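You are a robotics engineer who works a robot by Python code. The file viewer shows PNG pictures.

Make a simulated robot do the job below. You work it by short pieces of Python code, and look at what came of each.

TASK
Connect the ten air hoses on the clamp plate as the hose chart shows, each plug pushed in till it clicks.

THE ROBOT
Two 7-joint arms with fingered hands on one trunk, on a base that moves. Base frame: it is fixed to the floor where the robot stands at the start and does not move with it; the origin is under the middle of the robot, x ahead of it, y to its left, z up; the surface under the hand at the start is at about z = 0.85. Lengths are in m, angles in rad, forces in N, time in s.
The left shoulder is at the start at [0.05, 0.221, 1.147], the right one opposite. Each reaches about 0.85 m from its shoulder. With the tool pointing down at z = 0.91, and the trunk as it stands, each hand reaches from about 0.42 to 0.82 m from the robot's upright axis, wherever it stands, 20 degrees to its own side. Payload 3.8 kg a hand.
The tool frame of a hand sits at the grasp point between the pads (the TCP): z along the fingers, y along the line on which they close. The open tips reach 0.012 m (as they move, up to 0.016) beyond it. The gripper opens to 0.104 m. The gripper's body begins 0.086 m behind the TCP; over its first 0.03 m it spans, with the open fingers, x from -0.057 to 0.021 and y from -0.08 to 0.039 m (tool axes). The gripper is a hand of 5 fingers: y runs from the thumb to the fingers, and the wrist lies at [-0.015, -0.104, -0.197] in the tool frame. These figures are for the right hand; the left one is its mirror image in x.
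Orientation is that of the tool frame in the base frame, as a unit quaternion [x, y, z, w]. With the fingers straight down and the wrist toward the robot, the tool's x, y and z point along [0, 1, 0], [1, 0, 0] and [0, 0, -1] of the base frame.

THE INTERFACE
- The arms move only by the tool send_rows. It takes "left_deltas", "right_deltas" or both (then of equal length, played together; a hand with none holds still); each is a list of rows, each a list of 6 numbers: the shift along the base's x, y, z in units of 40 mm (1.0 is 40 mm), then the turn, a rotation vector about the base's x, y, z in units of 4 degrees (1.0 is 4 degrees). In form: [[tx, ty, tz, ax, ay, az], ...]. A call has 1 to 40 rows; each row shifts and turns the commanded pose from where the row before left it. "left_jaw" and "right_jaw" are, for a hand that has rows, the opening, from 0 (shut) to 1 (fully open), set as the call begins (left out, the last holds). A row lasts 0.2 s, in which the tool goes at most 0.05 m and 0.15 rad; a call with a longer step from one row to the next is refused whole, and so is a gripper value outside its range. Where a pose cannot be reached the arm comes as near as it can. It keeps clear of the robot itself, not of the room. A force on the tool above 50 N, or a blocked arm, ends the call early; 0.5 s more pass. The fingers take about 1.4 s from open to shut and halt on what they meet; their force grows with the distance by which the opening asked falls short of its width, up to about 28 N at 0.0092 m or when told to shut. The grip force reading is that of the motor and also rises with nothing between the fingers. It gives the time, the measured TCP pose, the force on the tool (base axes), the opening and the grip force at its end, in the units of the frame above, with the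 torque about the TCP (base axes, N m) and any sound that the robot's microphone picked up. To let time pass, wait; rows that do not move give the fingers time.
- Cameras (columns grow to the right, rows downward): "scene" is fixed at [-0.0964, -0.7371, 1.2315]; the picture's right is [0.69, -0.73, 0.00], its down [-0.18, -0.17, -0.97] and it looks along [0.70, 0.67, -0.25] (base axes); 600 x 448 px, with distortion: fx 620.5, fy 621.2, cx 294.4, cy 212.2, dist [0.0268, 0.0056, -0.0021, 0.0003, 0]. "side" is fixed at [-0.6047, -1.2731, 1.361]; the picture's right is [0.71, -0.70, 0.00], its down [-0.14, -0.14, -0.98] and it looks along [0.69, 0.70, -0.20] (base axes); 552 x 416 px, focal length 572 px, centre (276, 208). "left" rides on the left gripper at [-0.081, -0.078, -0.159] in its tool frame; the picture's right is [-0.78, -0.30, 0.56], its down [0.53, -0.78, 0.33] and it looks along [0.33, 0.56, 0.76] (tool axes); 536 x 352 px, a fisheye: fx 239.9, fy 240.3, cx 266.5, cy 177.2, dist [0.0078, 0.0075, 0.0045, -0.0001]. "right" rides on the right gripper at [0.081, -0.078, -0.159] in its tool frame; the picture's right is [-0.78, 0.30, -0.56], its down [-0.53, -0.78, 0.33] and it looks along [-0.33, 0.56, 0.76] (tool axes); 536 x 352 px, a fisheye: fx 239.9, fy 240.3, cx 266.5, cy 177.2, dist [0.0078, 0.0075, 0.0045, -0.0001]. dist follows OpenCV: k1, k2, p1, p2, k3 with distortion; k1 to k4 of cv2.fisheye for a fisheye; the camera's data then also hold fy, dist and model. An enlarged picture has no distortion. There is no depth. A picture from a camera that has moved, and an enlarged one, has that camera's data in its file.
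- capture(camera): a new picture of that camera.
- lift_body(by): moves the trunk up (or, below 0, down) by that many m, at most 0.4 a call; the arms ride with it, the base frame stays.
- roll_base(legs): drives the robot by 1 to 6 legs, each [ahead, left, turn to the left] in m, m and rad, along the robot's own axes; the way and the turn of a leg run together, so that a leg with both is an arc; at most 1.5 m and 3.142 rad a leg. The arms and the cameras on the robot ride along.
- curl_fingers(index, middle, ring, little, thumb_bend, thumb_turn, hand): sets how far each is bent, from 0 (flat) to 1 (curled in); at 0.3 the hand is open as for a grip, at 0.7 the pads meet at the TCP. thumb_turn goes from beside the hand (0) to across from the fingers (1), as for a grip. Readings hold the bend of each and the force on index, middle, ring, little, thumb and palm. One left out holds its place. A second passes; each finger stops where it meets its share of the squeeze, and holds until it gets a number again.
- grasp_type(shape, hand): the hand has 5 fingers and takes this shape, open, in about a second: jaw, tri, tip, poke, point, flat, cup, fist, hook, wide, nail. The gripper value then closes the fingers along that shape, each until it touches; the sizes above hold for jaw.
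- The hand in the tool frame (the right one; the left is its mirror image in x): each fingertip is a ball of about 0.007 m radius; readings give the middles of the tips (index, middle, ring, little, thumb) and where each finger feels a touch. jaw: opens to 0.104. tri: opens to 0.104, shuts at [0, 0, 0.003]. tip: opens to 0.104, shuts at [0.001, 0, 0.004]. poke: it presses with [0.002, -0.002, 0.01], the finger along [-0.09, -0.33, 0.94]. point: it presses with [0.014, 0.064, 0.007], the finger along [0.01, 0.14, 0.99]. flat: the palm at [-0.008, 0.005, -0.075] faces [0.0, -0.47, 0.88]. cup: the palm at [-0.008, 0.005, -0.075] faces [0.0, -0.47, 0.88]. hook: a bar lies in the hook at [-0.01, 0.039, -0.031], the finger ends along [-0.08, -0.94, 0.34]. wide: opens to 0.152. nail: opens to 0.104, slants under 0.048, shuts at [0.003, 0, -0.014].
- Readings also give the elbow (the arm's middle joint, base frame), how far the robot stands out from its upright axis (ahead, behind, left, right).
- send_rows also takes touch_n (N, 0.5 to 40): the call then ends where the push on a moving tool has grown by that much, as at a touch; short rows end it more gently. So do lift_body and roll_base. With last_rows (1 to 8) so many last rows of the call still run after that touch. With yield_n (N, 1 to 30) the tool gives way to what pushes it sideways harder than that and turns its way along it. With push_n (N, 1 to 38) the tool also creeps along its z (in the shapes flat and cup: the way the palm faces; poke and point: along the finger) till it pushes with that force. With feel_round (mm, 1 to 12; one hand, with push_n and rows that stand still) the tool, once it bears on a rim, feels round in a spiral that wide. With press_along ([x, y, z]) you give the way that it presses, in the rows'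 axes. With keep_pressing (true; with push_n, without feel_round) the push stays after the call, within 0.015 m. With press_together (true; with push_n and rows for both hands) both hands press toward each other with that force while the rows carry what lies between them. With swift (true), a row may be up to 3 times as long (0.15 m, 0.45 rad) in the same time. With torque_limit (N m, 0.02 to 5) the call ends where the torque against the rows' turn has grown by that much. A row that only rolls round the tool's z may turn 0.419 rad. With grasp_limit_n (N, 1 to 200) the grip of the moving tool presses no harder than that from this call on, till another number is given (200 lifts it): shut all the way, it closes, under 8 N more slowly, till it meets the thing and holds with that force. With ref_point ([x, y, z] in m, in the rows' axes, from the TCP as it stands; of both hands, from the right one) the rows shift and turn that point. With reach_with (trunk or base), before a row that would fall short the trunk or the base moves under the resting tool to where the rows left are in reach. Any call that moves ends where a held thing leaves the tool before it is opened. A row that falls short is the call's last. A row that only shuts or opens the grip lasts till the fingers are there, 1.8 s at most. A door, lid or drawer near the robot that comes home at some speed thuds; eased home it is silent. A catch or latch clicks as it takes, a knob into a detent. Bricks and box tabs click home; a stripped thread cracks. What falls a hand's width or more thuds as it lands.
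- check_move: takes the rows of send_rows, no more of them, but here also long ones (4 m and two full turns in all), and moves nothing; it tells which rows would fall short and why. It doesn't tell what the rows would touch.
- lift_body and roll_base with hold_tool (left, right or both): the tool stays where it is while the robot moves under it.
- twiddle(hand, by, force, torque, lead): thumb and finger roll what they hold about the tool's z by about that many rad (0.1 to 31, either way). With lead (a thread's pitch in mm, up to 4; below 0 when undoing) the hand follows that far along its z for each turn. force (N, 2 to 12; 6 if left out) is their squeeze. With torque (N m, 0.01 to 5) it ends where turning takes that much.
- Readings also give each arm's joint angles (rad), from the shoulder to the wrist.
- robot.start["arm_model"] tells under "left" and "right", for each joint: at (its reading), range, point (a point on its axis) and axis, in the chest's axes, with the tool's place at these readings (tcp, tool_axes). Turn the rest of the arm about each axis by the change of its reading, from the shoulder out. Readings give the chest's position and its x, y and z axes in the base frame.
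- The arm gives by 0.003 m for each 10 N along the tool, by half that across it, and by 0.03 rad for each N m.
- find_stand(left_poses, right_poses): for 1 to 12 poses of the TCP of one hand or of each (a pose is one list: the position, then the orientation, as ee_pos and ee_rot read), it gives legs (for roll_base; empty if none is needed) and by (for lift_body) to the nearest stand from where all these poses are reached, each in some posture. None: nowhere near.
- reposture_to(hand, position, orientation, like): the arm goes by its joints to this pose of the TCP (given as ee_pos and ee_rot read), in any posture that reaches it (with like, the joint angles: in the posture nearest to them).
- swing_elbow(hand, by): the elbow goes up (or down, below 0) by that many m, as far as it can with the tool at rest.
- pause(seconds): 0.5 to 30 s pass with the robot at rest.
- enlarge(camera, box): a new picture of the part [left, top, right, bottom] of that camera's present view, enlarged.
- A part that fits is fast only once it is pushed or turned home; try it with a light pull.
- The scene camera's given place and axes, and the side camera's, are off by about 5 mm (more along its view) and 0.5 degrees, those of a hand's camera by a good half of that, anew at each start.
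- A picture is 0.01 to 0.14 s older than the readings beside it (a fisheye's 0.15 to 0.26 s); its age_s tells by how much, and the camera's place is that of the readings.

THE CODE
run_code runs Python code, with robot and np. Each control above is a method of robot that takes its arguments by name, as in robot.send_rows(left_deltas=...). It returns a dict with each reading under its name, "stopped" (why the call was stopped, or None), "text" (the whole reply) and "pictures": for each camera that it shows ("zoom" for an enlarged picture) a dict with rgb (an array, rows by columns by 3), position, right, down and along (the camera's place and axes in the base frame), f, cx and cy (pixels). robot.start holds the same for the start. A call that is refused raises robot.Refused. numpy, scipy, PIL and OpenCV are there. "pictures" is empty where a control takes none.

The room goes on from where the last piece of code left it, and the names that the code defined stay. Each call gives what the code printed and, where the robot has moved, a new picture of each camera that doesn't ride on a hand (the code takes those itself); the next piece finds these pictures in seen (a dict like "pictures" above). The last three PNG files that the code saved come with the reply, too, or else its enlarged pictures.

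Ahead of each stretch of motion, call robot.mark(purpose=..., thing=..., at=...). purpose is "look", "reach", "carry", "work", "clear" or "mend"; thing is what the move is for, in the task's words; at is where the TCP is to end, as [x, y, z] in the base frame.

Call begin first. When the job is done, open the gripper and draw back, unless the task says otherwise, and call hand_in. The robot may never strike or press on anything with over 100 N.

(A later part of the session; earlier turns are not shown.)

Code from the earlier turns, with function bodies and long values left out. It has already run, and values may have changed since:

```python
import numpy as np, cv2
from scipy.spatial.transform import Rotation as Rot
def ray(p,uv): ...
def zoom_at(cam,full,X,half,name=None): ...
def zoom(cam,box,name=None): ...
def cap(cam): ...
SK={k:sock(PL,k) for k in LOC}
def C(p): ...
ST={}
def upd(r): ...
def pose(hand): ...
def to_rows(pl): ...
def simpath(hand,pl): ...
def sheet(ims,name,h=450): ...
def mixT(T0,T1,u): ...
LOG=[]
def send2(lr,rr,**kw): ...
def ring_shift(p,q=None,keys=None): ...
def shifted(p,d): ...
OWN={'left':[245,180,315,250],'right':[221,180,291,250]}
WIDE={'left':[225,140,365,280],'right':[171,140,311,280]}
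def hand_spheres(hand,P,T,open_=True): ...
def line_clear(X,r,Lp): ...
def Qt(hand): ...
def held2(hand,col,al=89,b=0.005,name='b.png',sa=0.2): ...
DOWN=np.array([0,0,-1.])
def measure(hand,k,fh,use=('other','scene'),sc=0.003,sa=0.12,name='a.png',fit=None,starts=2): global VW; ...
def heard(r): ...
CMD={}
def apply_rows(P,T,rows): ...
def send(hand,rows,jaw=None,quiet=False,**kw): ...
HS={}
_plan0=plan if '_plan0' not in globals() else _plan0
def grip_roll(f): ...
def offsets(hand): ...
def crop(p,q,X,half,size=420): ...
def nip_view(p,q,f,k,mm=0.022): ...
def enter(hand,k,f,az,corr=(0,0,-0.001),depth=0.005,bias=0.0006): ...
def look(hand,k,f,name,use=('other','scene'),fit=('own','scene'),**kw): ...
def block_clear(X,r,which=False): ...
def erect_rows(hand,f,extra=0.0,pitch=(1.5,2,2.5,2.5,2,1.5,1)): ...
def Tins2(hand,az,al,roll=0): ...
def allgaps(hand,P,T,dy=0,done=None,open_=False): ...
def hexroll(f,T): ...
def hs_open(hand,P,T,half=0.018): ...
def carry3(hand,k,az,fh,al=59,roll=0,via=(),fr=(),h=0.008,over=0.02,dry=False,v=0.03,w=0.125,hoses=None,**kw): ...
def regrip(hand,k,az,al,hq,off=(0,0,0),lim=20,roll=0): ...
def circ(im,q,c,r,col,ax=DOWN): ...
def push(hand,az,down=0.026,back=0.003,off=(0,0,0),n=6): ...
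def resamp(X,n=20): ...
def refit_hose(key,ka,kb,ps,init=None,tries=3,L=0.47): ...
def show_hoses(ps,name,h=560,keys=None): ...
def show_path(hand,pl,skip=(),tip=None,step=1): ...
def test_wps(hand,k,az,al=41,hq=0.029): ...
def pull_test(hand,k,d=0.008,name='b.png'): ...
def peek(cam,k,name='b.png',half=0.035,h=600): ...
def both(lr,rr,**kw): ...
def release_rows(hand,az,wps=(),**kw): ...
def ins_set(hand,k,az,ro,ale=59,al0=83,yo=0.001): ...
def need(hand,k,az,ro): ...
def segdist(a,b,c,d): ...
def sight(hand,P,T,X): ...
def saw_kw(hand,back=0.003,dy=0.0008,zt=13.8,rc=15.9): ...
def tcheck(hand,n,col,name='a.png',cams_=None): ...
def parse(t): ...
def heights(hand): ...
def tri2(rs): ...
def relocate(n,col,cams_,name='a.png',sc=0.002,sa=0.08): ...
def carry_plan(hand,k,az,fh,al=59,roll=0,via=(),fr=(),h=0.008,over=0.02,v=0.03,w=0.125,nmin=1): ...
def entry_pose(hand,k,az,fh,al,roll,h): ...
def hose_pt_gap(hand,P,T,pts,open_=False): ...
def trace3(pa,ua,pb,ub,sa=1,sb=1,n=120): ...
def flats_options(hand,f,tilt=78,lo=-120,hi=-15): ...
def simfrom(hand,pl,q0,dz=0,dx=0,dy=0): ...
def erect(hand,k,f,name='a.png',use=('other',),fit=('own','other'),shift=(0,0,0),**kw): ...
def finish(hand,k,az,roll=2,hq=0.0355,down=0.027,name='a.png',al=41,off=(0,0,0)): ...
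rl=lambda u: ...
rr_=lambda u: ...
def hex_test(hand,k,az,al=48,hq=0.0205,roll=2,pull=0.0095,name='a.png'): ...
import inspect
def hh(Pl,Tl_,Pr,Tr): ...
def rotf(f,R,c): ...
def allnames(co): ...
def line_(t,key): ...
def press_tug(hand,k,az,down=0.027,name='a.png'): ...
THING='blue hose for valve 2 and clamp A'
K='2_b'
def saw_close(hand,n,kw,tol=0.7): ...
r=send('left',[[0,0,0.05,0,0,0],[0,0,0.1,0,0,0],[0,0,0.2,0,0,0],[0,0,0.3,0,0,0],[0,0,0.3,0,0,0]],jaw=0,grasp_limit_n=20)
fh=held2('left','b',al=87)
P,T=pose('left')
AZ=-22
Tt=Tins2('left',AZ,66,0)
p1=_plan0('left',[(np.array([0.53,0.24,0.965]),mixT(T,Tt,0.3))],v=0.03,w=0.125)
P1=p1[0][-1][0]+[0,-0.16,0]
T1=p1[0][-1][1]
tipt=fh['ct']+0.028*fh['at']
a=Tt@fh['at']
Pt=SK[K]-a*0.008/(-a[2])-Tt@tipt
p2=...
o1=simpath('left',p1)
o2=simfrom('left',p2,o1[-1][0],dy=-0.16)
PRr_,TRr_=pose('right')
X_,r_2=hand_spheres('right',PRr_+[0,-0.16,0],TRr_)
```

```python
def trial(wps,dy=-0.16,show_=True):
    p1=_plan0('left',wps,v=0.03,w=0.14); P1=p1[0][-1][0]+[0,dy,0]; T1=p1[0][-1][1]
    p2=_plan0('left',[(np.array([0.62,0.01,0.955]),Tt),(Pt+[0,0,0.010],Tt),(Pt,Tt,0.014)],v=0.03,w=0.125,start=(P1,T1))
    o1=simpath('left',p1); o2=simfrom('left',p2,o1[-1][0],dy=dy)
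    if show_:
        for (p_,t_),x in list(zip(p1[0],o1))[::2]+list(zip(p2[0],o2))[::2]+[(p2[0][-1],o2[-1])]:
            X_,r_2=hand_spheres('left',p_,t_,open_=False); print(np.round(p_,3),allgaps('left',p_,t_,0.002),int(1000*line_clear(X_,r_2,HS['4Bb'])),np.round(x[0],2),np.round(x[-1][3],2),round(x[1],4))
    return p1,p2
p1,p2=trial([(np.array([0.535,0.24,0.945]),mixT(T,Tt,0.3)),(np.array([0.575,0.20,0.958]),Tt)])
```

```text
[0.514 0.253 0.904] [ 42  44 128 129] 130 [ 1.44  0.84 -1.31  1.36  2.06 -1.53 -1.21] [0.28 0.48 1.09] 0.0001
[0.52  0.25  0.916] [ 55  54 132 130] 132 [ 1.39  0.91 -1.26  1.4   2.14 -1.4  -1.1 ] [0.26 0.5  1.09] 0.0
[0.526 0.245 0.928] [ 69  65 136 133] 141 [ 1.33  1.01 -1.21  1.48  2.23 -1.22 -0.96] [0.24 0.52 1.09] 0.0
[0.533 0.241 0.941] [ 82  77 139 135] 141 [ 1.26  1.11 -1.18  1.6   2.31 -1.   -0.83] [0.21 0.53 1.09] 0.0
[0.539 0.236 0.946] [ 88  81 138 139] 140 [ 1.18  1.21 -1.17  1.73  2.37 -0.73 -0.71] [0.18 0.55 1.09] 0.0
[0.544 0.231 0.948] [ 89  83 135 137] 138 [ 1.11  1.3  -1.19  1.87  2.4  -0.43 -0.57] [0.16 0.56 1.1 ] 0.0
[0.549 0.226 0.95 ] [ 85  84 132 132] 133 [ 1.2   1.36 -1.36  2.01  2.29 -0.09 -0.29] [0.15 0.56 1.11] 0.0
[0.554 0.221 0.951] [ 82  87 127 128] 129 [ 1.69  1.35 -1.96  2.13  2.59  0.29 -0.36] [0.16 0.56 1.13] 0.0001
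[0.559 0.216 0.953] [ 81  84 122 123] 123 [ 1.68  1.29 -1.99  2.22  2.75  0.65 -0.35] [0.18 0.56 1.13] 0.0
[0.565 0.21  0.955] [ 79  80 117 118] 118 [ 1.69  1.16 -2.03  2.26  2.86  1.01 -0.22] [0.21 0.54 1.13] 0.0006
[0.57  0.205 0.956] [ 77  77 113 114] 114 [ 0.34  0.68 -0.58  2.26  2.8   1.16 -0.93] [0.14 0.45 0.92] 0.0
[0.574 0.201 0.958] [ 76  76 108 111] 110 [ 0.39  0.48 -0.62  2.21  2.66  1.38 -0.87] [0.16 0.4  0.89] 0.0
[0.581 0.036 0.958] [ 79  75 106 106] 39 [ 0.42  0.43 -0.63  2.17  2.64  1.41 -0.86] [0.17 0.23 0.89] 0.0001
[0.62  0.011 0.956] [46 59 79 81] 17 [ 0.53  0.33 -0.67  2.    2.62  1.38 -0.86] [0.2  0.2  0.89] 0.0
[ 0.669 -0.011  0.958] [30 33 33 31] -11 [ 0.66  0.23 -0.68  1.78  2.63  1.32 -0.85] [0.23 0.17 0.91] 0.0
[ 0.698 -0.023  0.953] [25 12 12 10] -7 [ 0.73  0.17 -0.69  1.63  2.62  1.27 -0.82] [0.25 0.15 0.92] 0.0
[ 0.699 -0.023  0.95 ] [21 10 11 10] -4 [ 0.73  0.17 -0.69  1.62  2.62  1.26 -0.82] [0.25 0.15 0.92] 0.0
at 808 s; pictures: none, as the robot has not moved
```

```python
print(np.round(np.degrees(Rot.from_matrix(Tins2('left',-192,-10,0)@T.T).as_rotvec())))
p1,p2=trial([(np.array([0.53,0.245,0.94]),Tins2('left',-130,2,0)),(np.array([0.555,0.225,0.962]),Tins2('left',-65,28,0)),(np.array([0.575,0.20,0.96]),Tins2('left',-35,55,0))])
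print(len(p1[0]),len(p2[0]))
```

```text
[ -4. -19.   0.]
[0.514 0.253 0.904] [ 42  44 128 129] 130 [ 1.44  0.84 -1.31  1.38  2.04 -1.52 -1.2 ] [0.28 0.48 1.1 ] 0.0001
[0.518 0.252 0.912] [ 50  52 131 130] 132 [ 1.44  0.94 -1.3   1.51  2.   -1.35 -0.98] [0.26 0.5  1.1 ] 0.0
[0.522 0.249 0.921] [ 59  62 140 137] 138 [ 1.45  1.04 -1.31  1.67  1.91 -1.17 -0.68] [0.24 0.52 1.11] 0.0
[0.526 0.247 0.931] [ 69  71 139 141] 141 [ 1.48  1.11 -1.34  1.82  1.73 -1.03 -0.33] [0.22 0.53 1.12] 0.0
[0.53  0.245 0.939] [ 78  79 138 138] 139 [ 1.51  1.16 -1.37  1.94  1.5  -0.96  0.08] [0.21 0.54 1.12] 0.0
[0.536 0.241 0.945] [ 83  84 134 133] 134 [ 1.51  1.18 -1.38  2.    1.34 -0.92  0.45] [0.2  0.54 1.12] 0.0
[0.541 0.236 0.95 ] [ 87  89 131 129] 130 [ 1.5   1.2  -1.38  2.06  1.18 -0.92  0.84] [0.2  0.54 1.12] 0.0
[0.547 0.231 0.955] [ 86  94 130 129] 130 [ 1.48  1.19 -1.37  2.11  1.01 -0.97  1.22] [0.2  0.54 1.12] 0.0
[0.553 0.227 0.96 ] [ 86 100 129 128] 129 [ 1.46  1.16 -1.35  2.14  0.88 -1.08  1.58] [0.21 0.54 1.12] 0.0
[0.559 0.22  0.962] [ 85 102 123 124] 125 [ 1.41  1.14 -1.34  2.2   0.68 -1.15  1.95] [0.21 0.54 1.11] 0.0
[0.567 0.21  0.961] [ 81  99 114 115] 115 [ 1.32  1.09 -1.35  2.24  0.41 -1.23  2.32] [0.22 0.53 1.09] 0.0
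[0.574 0.201 0.96 ] [ 76  89 107 107] 108 [ 1.25  1.   -1.36  2.24  0.2  -1.36  2.59] [0.23 0.51 1.07] 0.0
[0.58  0.037 0.959] [ 80  86 104 100] 35 [ 1.23  0.95 -1.37  2.21  0.13 -1.41  2.66] [0.24 0.34 1.06] 0.0
[0.613 0.015 0.956] [51 65 88 90] 21 [ 1.21  0.75 -1.39  2.04 -0.04 -1.53  2.82] [0.28 0.3  1.04] 0.0
[ 0.664 -0.008  0.958] [29 36 37 36] -10 [ 1.24  0.58 -1.38  1.8  -0.07 -1.5   2.84] [0.3  0.26 1.03] 0.0
[ 0.698 -0.023  0.953] [25 13 13 11] -7 [ 1.26  0.48 -1.38  1.63 -0.06 -1.43  2.83] [0.32 0.23 1.03] 0.0
[ 0.699 -0.023  0.95 ] [21 10 11 10] -4 [ 1.26  0.48 -1.38  1.62 -0.07 -1.42  2.84] [0.32 0.23 1.03] 0.0
24 8
at 808 s; pictures: none, as the robot has not moved
```

```python
AZ=-25; DEST='valve 2, blue ring'
robot.mark(purpose='carry',thing=THING,at=list(map(float,Pt)))
r=send('left',to_rows(p1)); print(r.get('left_touch'),np.round(ST['left_joint angles'],2))
if ST['left_finger forces'][4]>8 and abs(offsets('left')[2] or 0)<4:
    r=upd(robot.roll_base(legs=[[0,-0.16,0]])); LOG.append(r['text']); CMD.clear(); print(r['t'],r['stopped'],r['robot x, y, heading'],r['left_ee_pos'],r['left_finger forces'],r.get('left_touch'))
S1=cap('scene'); D1=cap('side')
fh=held2('left','b',al=88); print(round(grip_roll(fh),1))
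sheet([cap('left'),cap('right')],'a.png',460)
```

```text
t=812.7 ee_pos=[0.5753, 0.2004, 0.9591] wrist_force=[0.4, -0.4, -1.4] finger forces=[8.8, 6.9, 0.1, 0.0, 15.6, 0.1] tips [[-9.0, 16.2, 4.2], [8.7, 14.9, 3.3], [-2.8, -9.5, 4.3]] ['stops so far: 1, the hardest at 55 N']
[[-0.0096, 0.0123, 0.0038], [0.0093, 0.0097, 0.003], None, None, [-0.0033, -0.0031, 0.0035]] [ 1.21  0.98 -1.33  2.24  0.16 -1.39  2.62]
814.9 None [0.0218, -0.0963, 0.006] [0.5752, 0.0394, 0.96] [8.6, 7.0, 0.0, 0.0, 15.4, 0.1] [[-0.0088, 0.0116, 0.0038], [0.0086, 0.0099, 0.0025], None, None, [-0.002, -0.0044, 0.004]]
held: centre [3.3 4.1 7.8] tilt 95.2 side -4.9 alts [(23.5, [0.0, 0.0, 0.0]), (23.5, [0.0, 0.1, -0.1]), (23.5, [0.0, 0.0, -0.1]), (4.2, [-0.9, -0.4, 0.8])]
-18.2
at 815 s; pictures: scene, side, b.png, a.png
```

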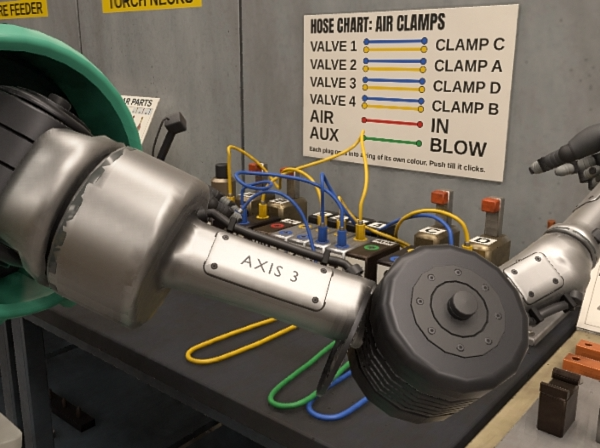

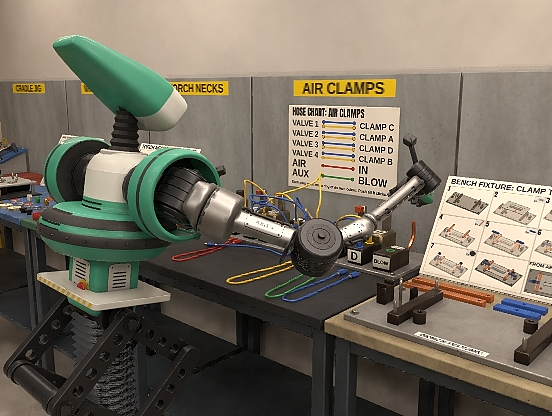

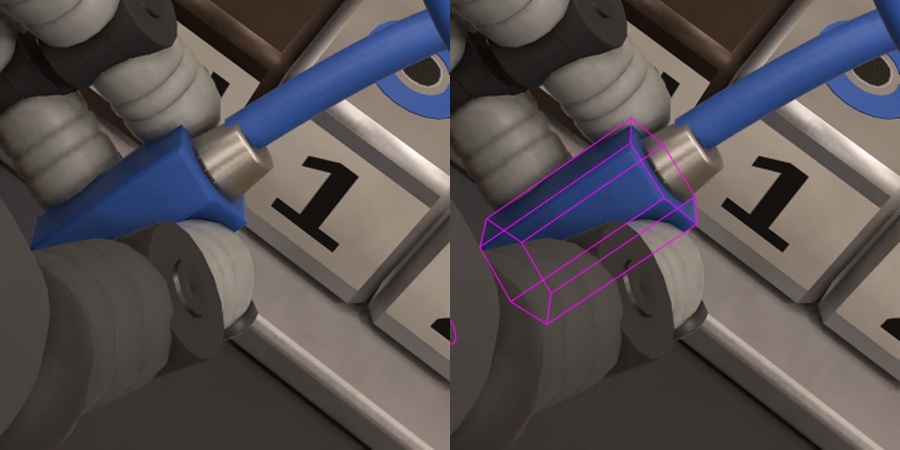

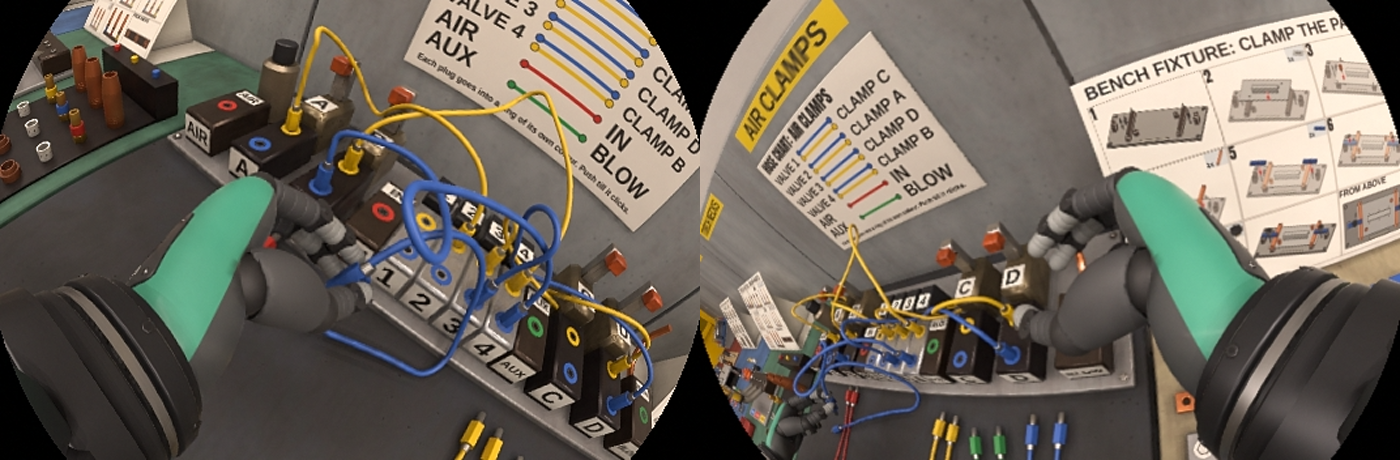

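```python
sheet([zoom('right',[50,225,200,352]),zoom('left',[230,100,450,320])],'a.png',700)
sheet([zoom('side',[160,180,320,290])],'b.png',600)
```

```text
at 815 s; pictures: a.png, b.png
```

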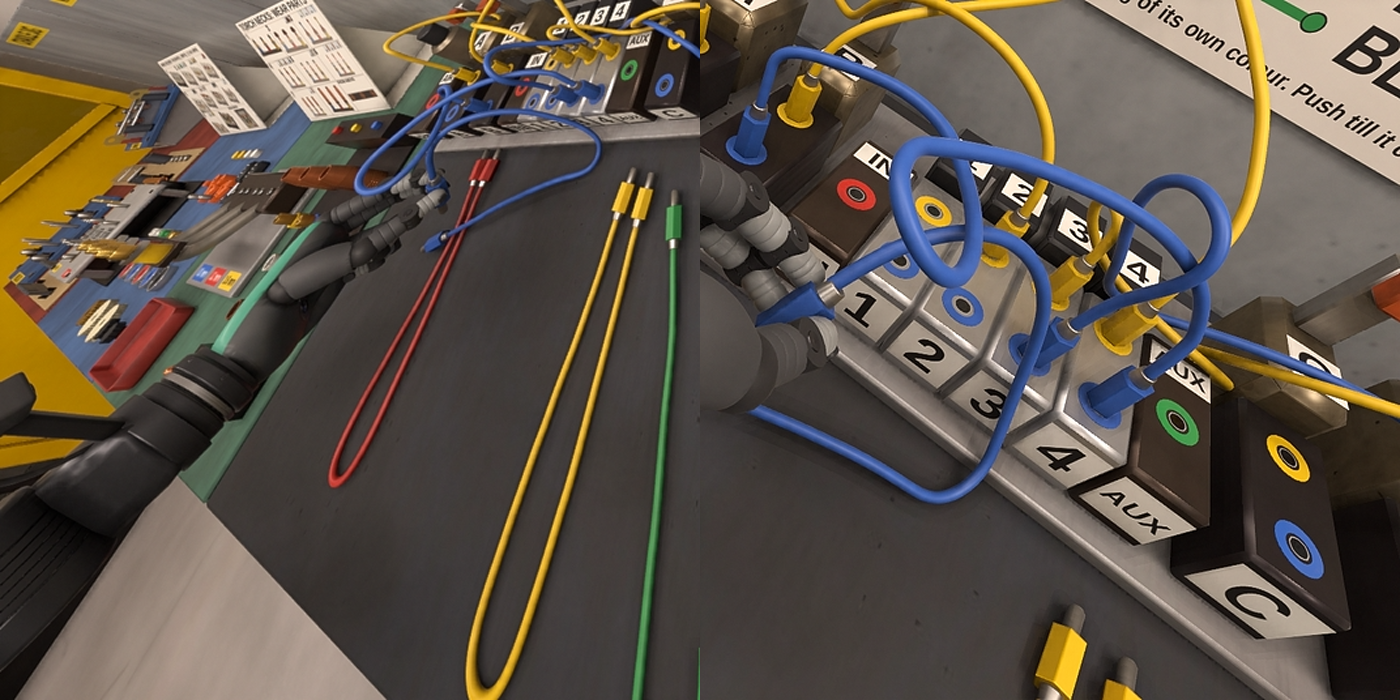

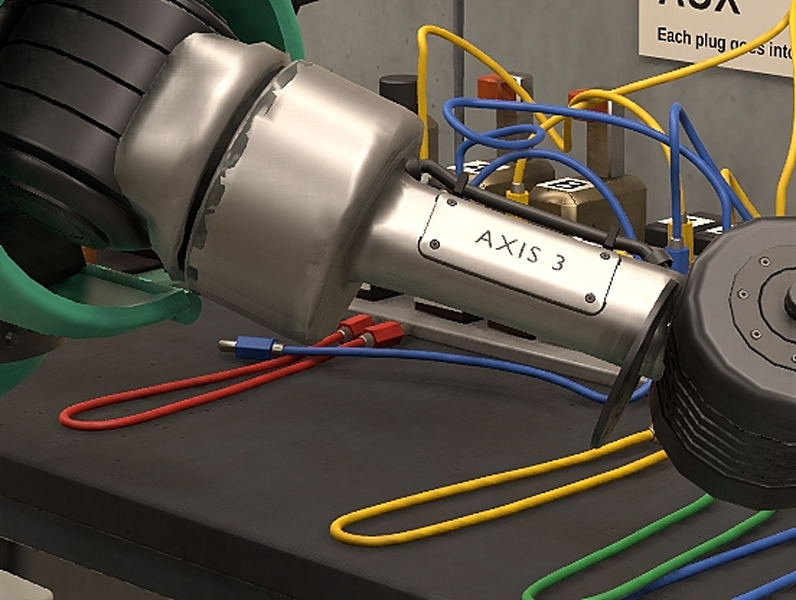

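```python
fh['ct']=np.array([0.003,0.0035,0.005]); AZ=-22
pl=carry_plan('left',K,AZ,fh,al=68,roll=0,via=[(0.625,0.012,0.956)],fr=[1],h=0.009,over=0.009)
print([allgaps('left',p_,t_,0.004).tolist() for p_,t_ in pl[0]])
cm=robot.check_move(left_deltas=to_rows(pl)); print(cm['text'][:400])
```

```text
[[79, 86, 104, 100], [66, 81, 98, 95], [50, 64, 88, 90], [35, 48, 64, 65], [29, 35, 39, 38], [28, 20, 20, 18], [25, 10, 13, 11], [22, 7, 11, 10]]
every row is in reach
left fingertips at the last pose, as now bent (base frame): [[0.714, -0.011, 0.956], [0.708, -0.01, 0.94], [0.636, -0.002, 0.951], [0.627, 0.001, 0.942], [0.702, -0.033, 0.952]]
at 815 s; pictures: scene, side
```

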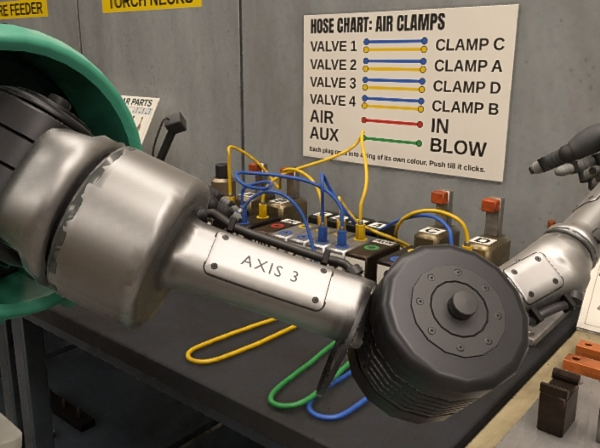

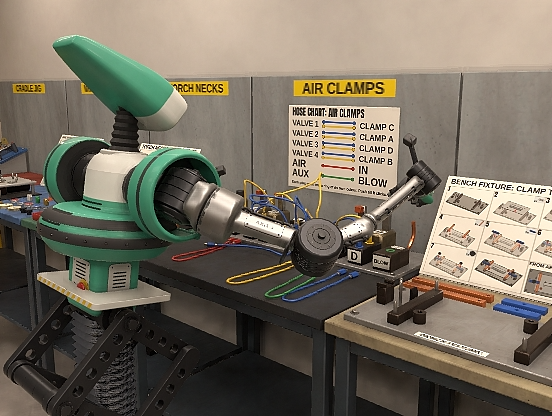

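```python
robot.mark(purpose='carry',thing=THING,at=list(map(float,pl[0][-1][0])))
r=send('left',to_rows(pl)); print(r.get('left_touch'),np.round(ST['left_joint angles'],2))
S1=cap('scene'); D1=cap('side')
f=look('left',K,fh,'a.png',use=('other','scene'),fit=('own','other'))
sheet([cap('left'),zoom('right',[50,215,200,352])],'b.png',500)
```

```text
t=816.9 ee_pos=[0.7029, -0.0257, 0.9493] wrist_force=[-0.4, 0.7, -0.1] finger forces=[8.5, 7.5, 0.0, 0.0, 15.6, 0.0] tips [[-9.5, 14.8, 4.1], [8.8, 16.3, 4.7], [-1.7, -9.4, 3.2]] ['stops so far: 1, the hardest at 55 N']
[[-0.0093, 0.0117, 0.0037], [0.0091, 0.0111, 0.0029], None, None, [-0.0023, -0.0044, 0.0045]] [ 1.09  0.43 -1.18  1.61 -0.23 -1.38  2.73]
held: centre [3.2 4.1 0.1] tilt 92.1 side 0.9 alts [(-34.6, [0.0, 0.0, 0.0]), (-34.6, [0.0, 0.0, 0.0])]
own shift [-2.   0.4] 203 other [ 0.1 -2.6] 481 | tip - socket (mm) [ 7.2  0.1 10. ] lean (deg) [-21.2   9.8]
at 817 s; pictures: scene, side, a.png, b.png
```

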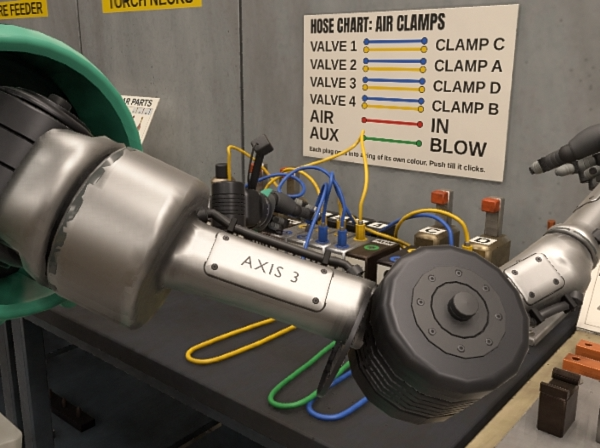

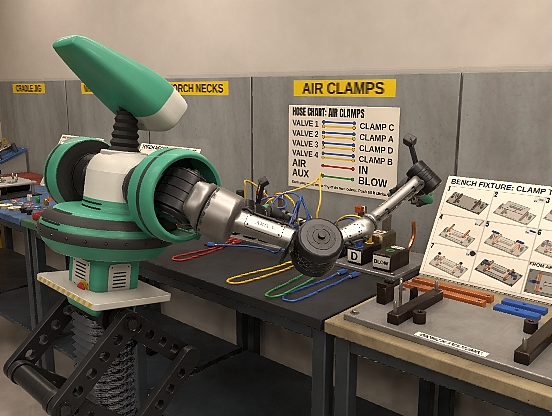

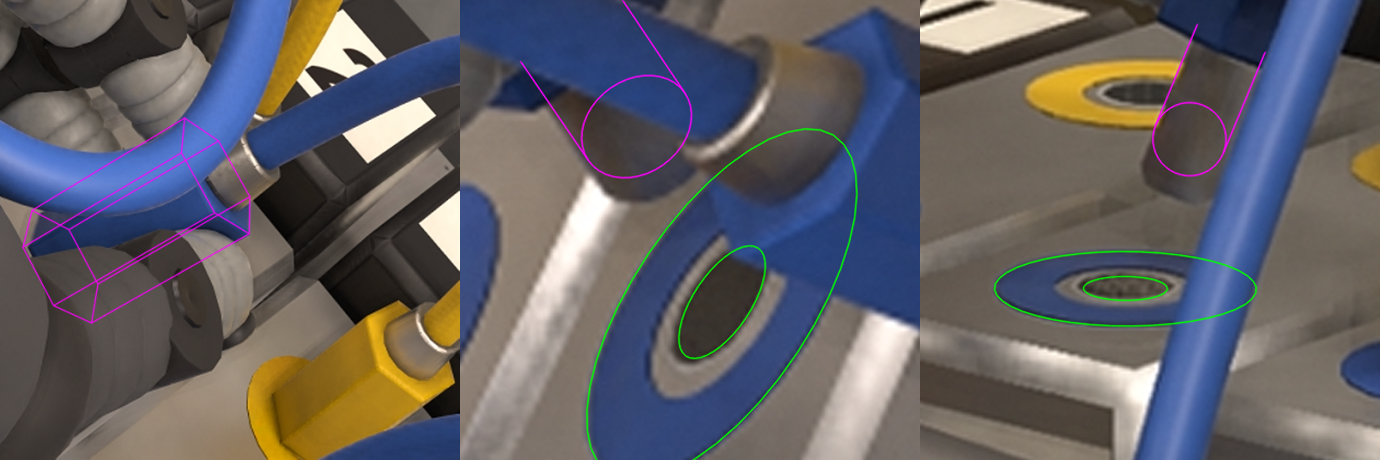

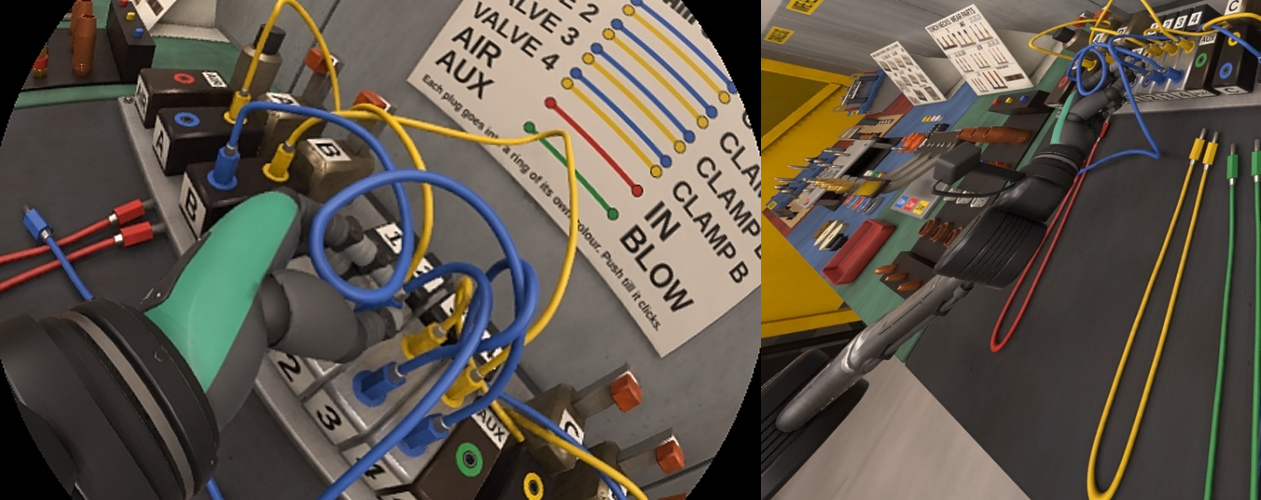

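```python
def nose_fix(f,k,uv,h=460,name='a.png',mm=0.022):
    rs=[]
    for cn,u in uv.items():
        p,q=VW[cn]; X=(SK[k]+f['tip'])/2; half=q['f']*mm/np.linalg.norm(X-q['position']); im,M=crop(p,q,X,half); u=np.array(u,float)*im.shape[0]/h
        rs.append(ray(q,np.linalg.solve(M[:,:2],u-M[:,2])))
    c,e=tri2(rs); g=dict(f); g['tip']=c+0.0035*f['ax']; g['c']=g['tip']-0.028*f['ax']; print('tip - socket',np.round(1000*(g['tip']-SK[k]),1),np.round(e,4))
    sheet([nip_view(*VW[cn],g,k) for cn in uv],name,h); return g
g=nose_fix(f,K,{'other':(644-460,150),'scene':(1179-920,168)})
P,T=pose('left'); print(np.round(1000*T.T@(g['c']-P),1))
```

```text
tip - socket [6.2 0.8 7.5] [0.0005 0.0005]
[4.2 4.8 1.9]
at 817 s; pictures: a.png
```

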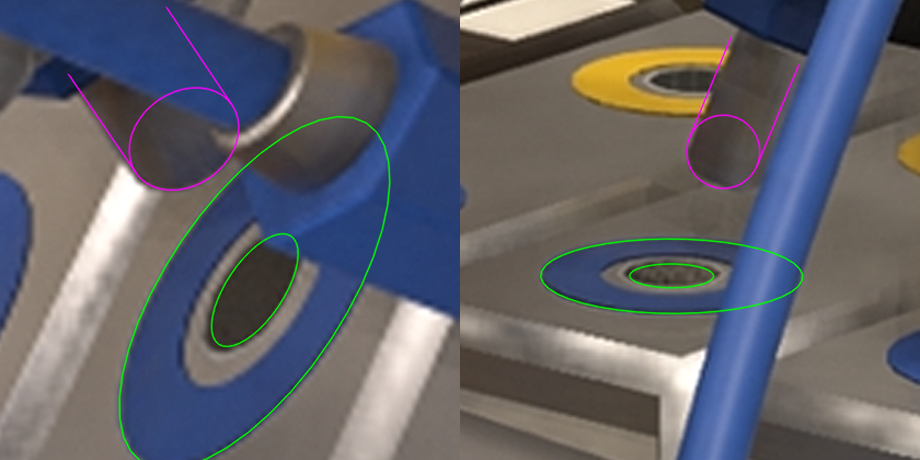

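```python
r=enter('left',K,g,AZ,corr=(0,0,0),depth=0.0040); print(r.get('left_touch'),ST['left_ft_torque'])
S1=cap('scene'); P,T=pose('left'); 
def look_m(hand,k,g,dP,use=('other','scene'),name='a.png'):
    f=dict(g); f['tip']=g['tip']+dP; f['c']=g['c']+dP; global VW; other='left' if hand=='right' else 'right'; VW={}; X=(f['c']+SK[k])/2
    if 'other' in use:
        fo=C(cap(other)); p=zoom_at(other,fo,X,int(np.clip(240*0.05/np.linalg.norm(X-fo['position']),12,60))); d2,n=ring_shift(p); VW['other']=(p,shifted(p,d2*(n>60)))
    for cn,fu,hf in(('scene',S1,37),('side',D1,34)):
        if cn in use: p=zoom_at(cn,C(fu),X,hf); VW[cn]=(p,C(p))
    print('predicted tip - socket',np.round(1000*(f['tip']-SK[k]),1)); sheet([nip_view(*VW[cn],f,k) for cn in use]+[zoom(hand,OWN[hand])],name,460); return f
f=look_m('left',K,g,P-np.array([0.7029,-0.0257,0.9493]))
```

```text
t=818.2 ee_pos=[0.6935, -0.0237, 0.9396] wrist_force=[-0.2, -0.4, 1.3] finger forces=[8.7, 7.1, 0.0, 0.0, 15.8, 0.0] tips [[-9.5, 14.8, 4.1], [8.8, 16.3, 4.7], [-1.7, -9.4, 3.2]] ['stops so far: 1, the hardest at 55 N']
[[-0.0087, 0.0111, 0.0045], [0.0089, 0.0116, 0.0026], None, None, [-0.0015, -0.0041, 0.0041]] [0.0, -0.08, -0.05]
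predicted tip - socket [-3.2  2.8 -2.2]
at 818 s; pictures: scene, side, a.png
```

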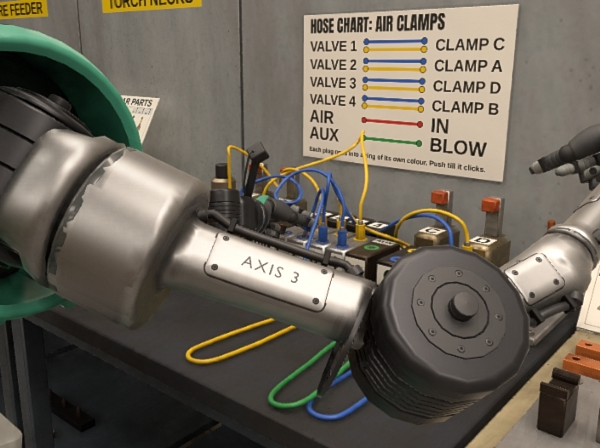

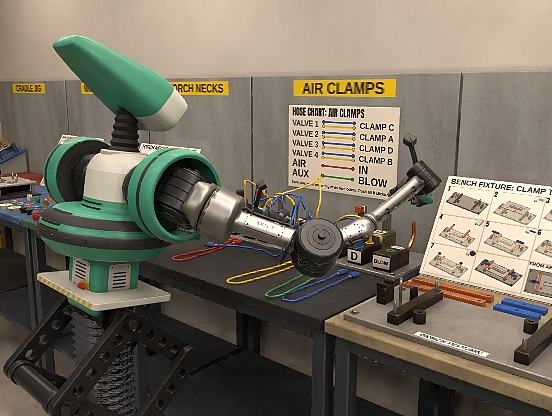

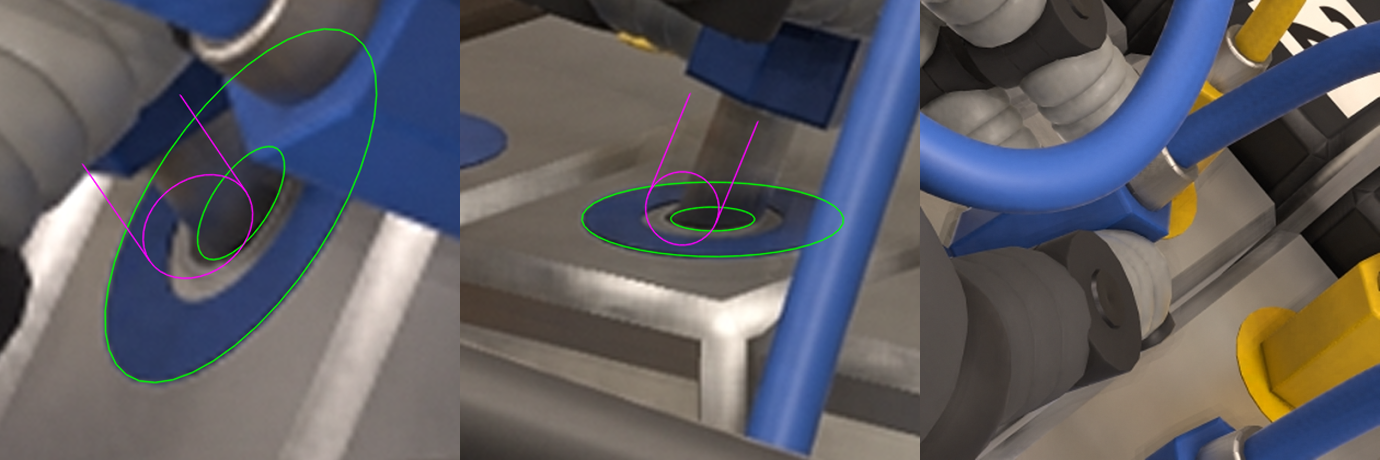

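```python
def lean_to(f,deg):
    g=dict(f); h_=f['ax'][:2]/np.linalg.norm(f['ax'][:2]); g['ax']=np.r_[h_*np.sin(np.radians(deg)),-np.cos(np.radians(deg))]; return g
f=lean_to(f,17)
rows=erect_rows('left',f,pitch=(2,3,3.5,3.5,3,2.5,2)); P,T=pose('left'); Pe,Te=apply_rows(P,T,rows); print(np.round(1000*(Pe-SK[K]),1),allgaps('left',Pe,Te,0.003),np.degrees(np.arccos(-Te[2,2])))
robot.mark(purpose='work',thing=THING,at=list(map(float,SK[K]+[0,0,0.022])))
r=send('left',rows); print(ST['left_ft_torque'],r.get('left_touch'),heard(r))
S1=cap('scene'); g=dict(f); g['ax']=DOWN.copy(); g['tip']=SK[K]-[0,0,0.007]; g['c']=SK[K]+[0,0,0.021]
f=look_m('left',K,g,np.zeros(3))
```

```text
[-2.9 -2.6 19.5] [ 3 10 11 20] 48.55351667539895
t=820.0 ee_pos=[0.6857, -0.0185, 0.9355] wrist_force=[0.0, 0.3, 10.7] finger forces=[11.5, 8.7, 0.0, 0.0, 19.9, 0.0] tips [[-9.3, 15.5, 4.0], [8.4, 13.6, 3.1], [-3.9, -4.8, 3.1]] ['stops so far: 1, the hardest at 55 N']
[0.03, -0.15, 0.03] [[-0.0098, 0.0119, 0.0023], [0.0062, 0.0114, 0.009], None, None, [-0.004, -0.0029, 0.0035]] []
predicted tip - socket [ 0.  0. -7.]
at 820 s; pictures: scene, side, a.png
```

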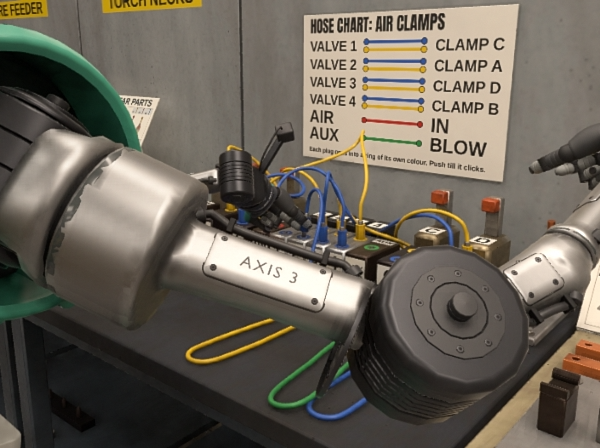

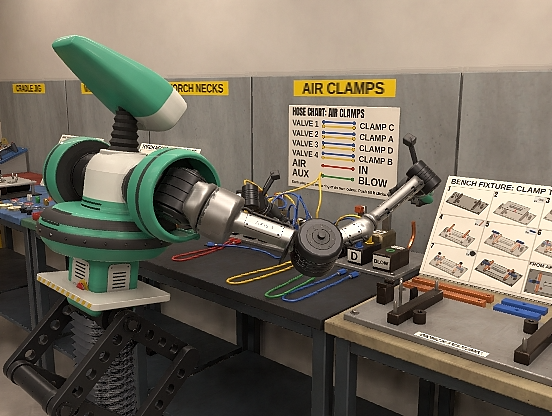

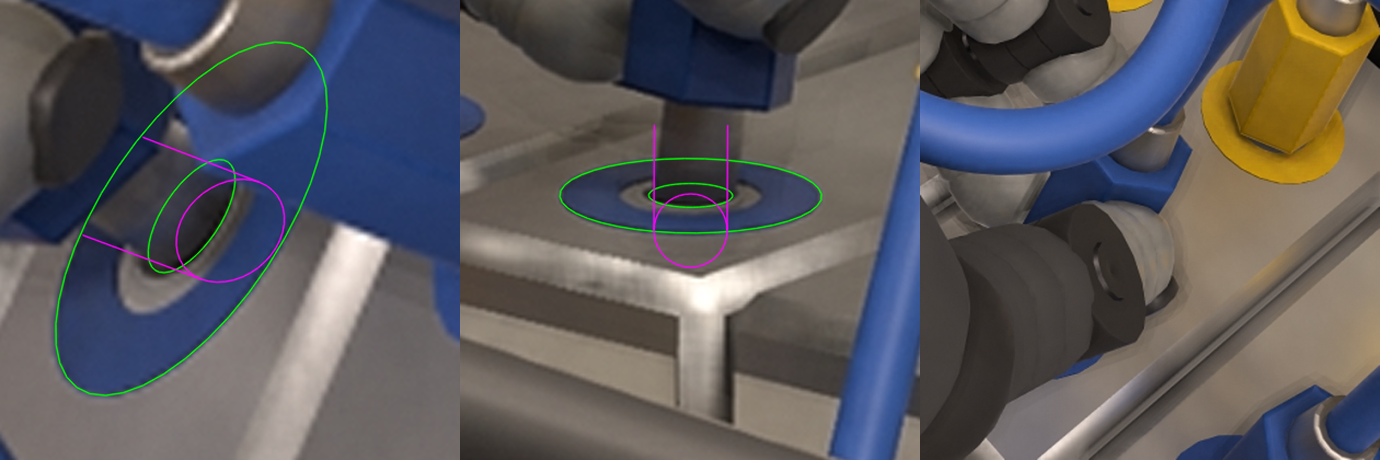

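```python
r=send('left',[[-0.0022/0.04,0,0.0005/0.04,0,0,0],[-0.002/0.04,0,-0.0005/0.04,0,0,0]]); print(ST['left_ft_torque'],r.get('left_touch'),heard(r))
S1=cap('scene'); f=look_m('left',K,g,np.zeros(3))
```

```text
t=820.9 ee_pos=[0.6827, -0.0203, 0.9335] wrist_force=[2.1, 0.7, 5.7] finger forces=[11.3, 9.0, 0.0, 0.1, 18.7, 0.0] tips [[-9.3, 15.5, 4.0], [7.5, 14.5, 4.7], [-3.6, -4.7, 1.4]] ['stops so far: 1, the hardest at 55 N']
[0.01, -0.17, -0.02] [[-0.0101, 0.0124, 0.0034], [0.0063, 0.0117, 0.0109], None, None, [-0.004, -0.0017, 0.0032]] []
predicted tip - socket [ 0.  0. -7.]
at 821 s; pictures: scene, side, a.png
```

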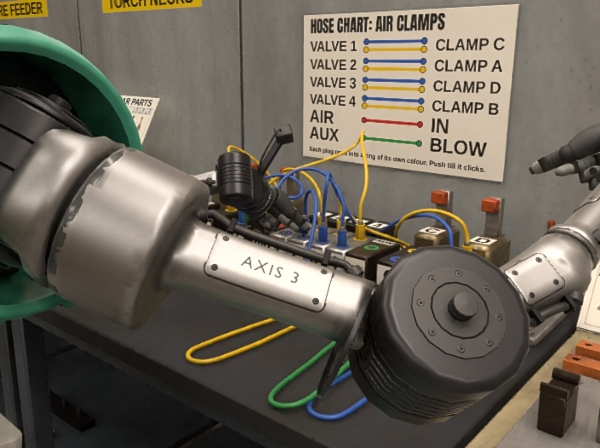

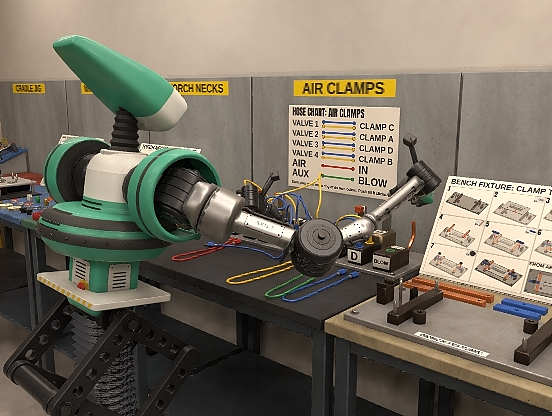

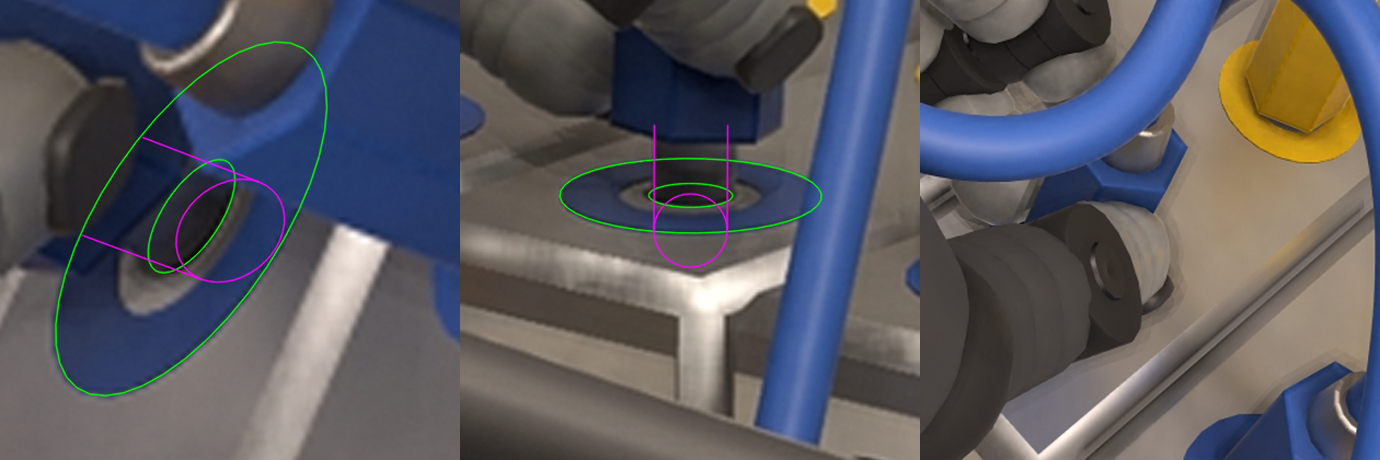

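```python
P,T=pose('left'); tc=ST['left_touch']; mid=P+T@((np.array(tc[0])*0.55+np.array(tc[1])*0.45+np.array(tc[4]))/2); print(np.round(1000*(mid-SK[K]),1))
pw=zoom('left',WIDE['left']); do,n_=ring_shift(pw,keys=[q for q in SK if q!=K]); print(do,n_)
off=np.r_[np.clip((mid-SK[K])[:2]*0.5+do[:2]*0.5*(n_>40),-0.002,0.002),0]; print(off)
def finish2(hand,k,az,roll=2,hq=0.0355,al=41,off=(0,0,0),down=0.027):
    r=regrip(hand,k,az,al,hq,lim=22,roll=roll,off=off); print(r.get(hand+'_touch'),offsets(hand) if r.get(hand+'_touch') else None); ff=ST[hand+'_finger forces']
    if ff[4]>3.5 and ff[1]+ff[0]>3.0: return press_tug(hand,k,az,down=down)
    oh='left' if hand=='right' else 'right'; sheet([peek(oh,k,name=None),zoom(hand,OWN[hand])],'a.png',450); return False
ok=finish2('left',K,AZ,hq=0.0352,off=off); print(ok)
```

```text
[ 1.9 -0.4 21.2]
[-0.00059479 -0.00019051  0.        ] 664
[ 0.00065925 -0.00031368  0.        ]
t=822.8 ee_pos=[0.6884, -0.0159, 0.9487] wrist_force=[-0.7, -0.7, -0.3] finger forces=[0.0, 0.0, 0.1, 0.0, 0.2, 0.0] tips [[-8.6, 16.3, 3.4], [8.9, 18.5, 4.8], [0.1, -17.8, 3.0]] ['stops so far: 1, the hardest at 55 N']
t=824.1 ee_pos=[0.689, -0.0161, 0.9504] wrist_force=[-1.1, -1.0, 0.5] finger forces=[3.2, 3.6, 0.1, 0.1, 6.9, 0.0] tips [[-9.0, 3.3, 4.1], [10.0, 10.1, 4.1], [0.7, -15.6, 1.9]] ['stops so far: 1, the hardest at 55 N']
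[[-0.0049, -0.0002, 0.0016], [0.006, 0.0057, 0.0071], None, None, [-0.0001, -0.011, 0.0048]] [-2.5, 3.0, 2.9]
t=825.9 ee_pos=[0.6846, -0.0144, 0.94] wrist_force=[1.3, -1.1, 26.3] finger forces=[14.7, 10.2, 0.1, 0.1, 27.9, 0.0] tips [[-8.3, 4.5, 5.3], [10.8, 9.6, 3.8], [-4.9, -12.2, 3.3]] ['heard: snap', 'stops so far: 1, the hardest at 55 N']
['heard: snap'] [[-0.007, 0.0029, 0.0024], [0.0091, 0.0058, 0.0113], None, None, [-0.0031, -0.0088, 0.0046]] [-0.11, -0.12, -0.12]
t=827.1 ee_pos=[0.6857, -0.0142, 0.9457] wrist_force=[-0.2, 0.9, -0.9] finger forces=[0.4, 9.3, 0.1, 0.1, 16.2, 0.0] tips [[-11.3, -1.2, 2.6], [12.4, 6.9, 4.1], [-3.2, -11.2, 3.0]] ['stops so far: 1, the hardest at 55 N']
rise 5.7 [] [[-0.0056, -0.0013, 0.0058], [0.0075, 0.0029, 0.0113], None, None, [-0.0025, -0.0065, 0.0034]]
True
at 827 s; pictures: scene, side, a.png
```

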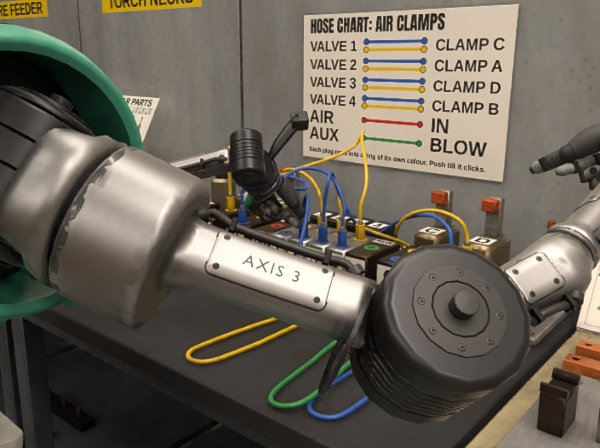

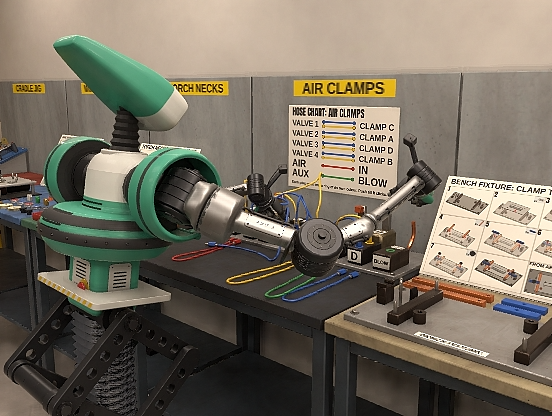

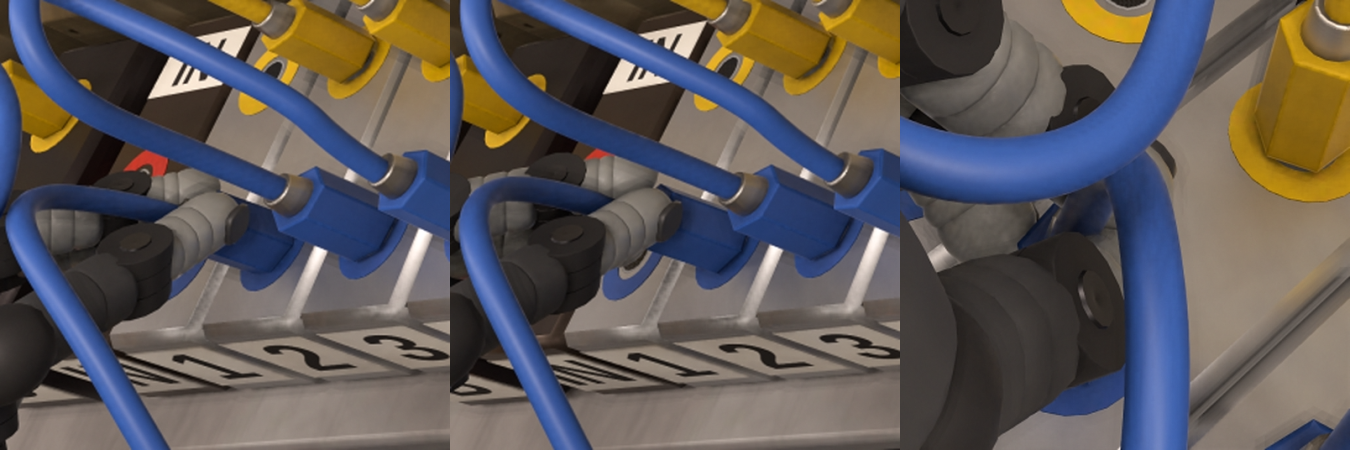

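```python
T2=Tins2('left',AZ,48,2); print(allgaps('left',SK[K]+[0,0,0.0205]-T2@Qt('left'),T2,0.002))
r=hex_test('left',K,AZ,roll=2)
```

```text
[ 7 13 15 22]
t=828.9 ee_pos=[0.6857, -0.0166, 0.9339] wrist_force=[-0.3, -0.7, 0.3] finger forces=[0.0, 0.0, 0.0, 0.0, 0.0, 0.0] tips [[-8.5, 18.1, 3.3], [8.9, 16.8, 3.2], [0.5, -19.0, 2.2]] ['stops so far: 1, the hardest at 55 N']
t=830.2 ee_pos=[0.6858, -0.0161, 0.9338] wrist_force=[1.1, 0.5, 0.4] finger forces=[8.0, 7.0, 0.0, 0.1, 13.6, 0.0] tips [[-9.1, 8.6, 4.0], [9.0, 9.6, 2.7], [0.6, -14.1, 1.9]] ['stops so far: 1, the hardest at 55 N']
[-1.5, 8.1, 2.8]
t=831.6 ee_pos=[0.6842, -0.0148, 0.9403] wrist_force=[-2.4, 0.8, -5.7] finger forces=[9.4, 10.6, 0.1, 0.1, 19.0, 0.0] tips [[-9.1, 6.4, 4.1], [14.7, 8.6, 4.9], [6.3, -10.3, 0.5]] ['stops so far: 1, the hardest at 55 N']
rise 6.5 [] [-0.34  0.44  0.28] [-2.06, 0.32, -6.55]
at 832 s; pictures: scene, side, a.png
```

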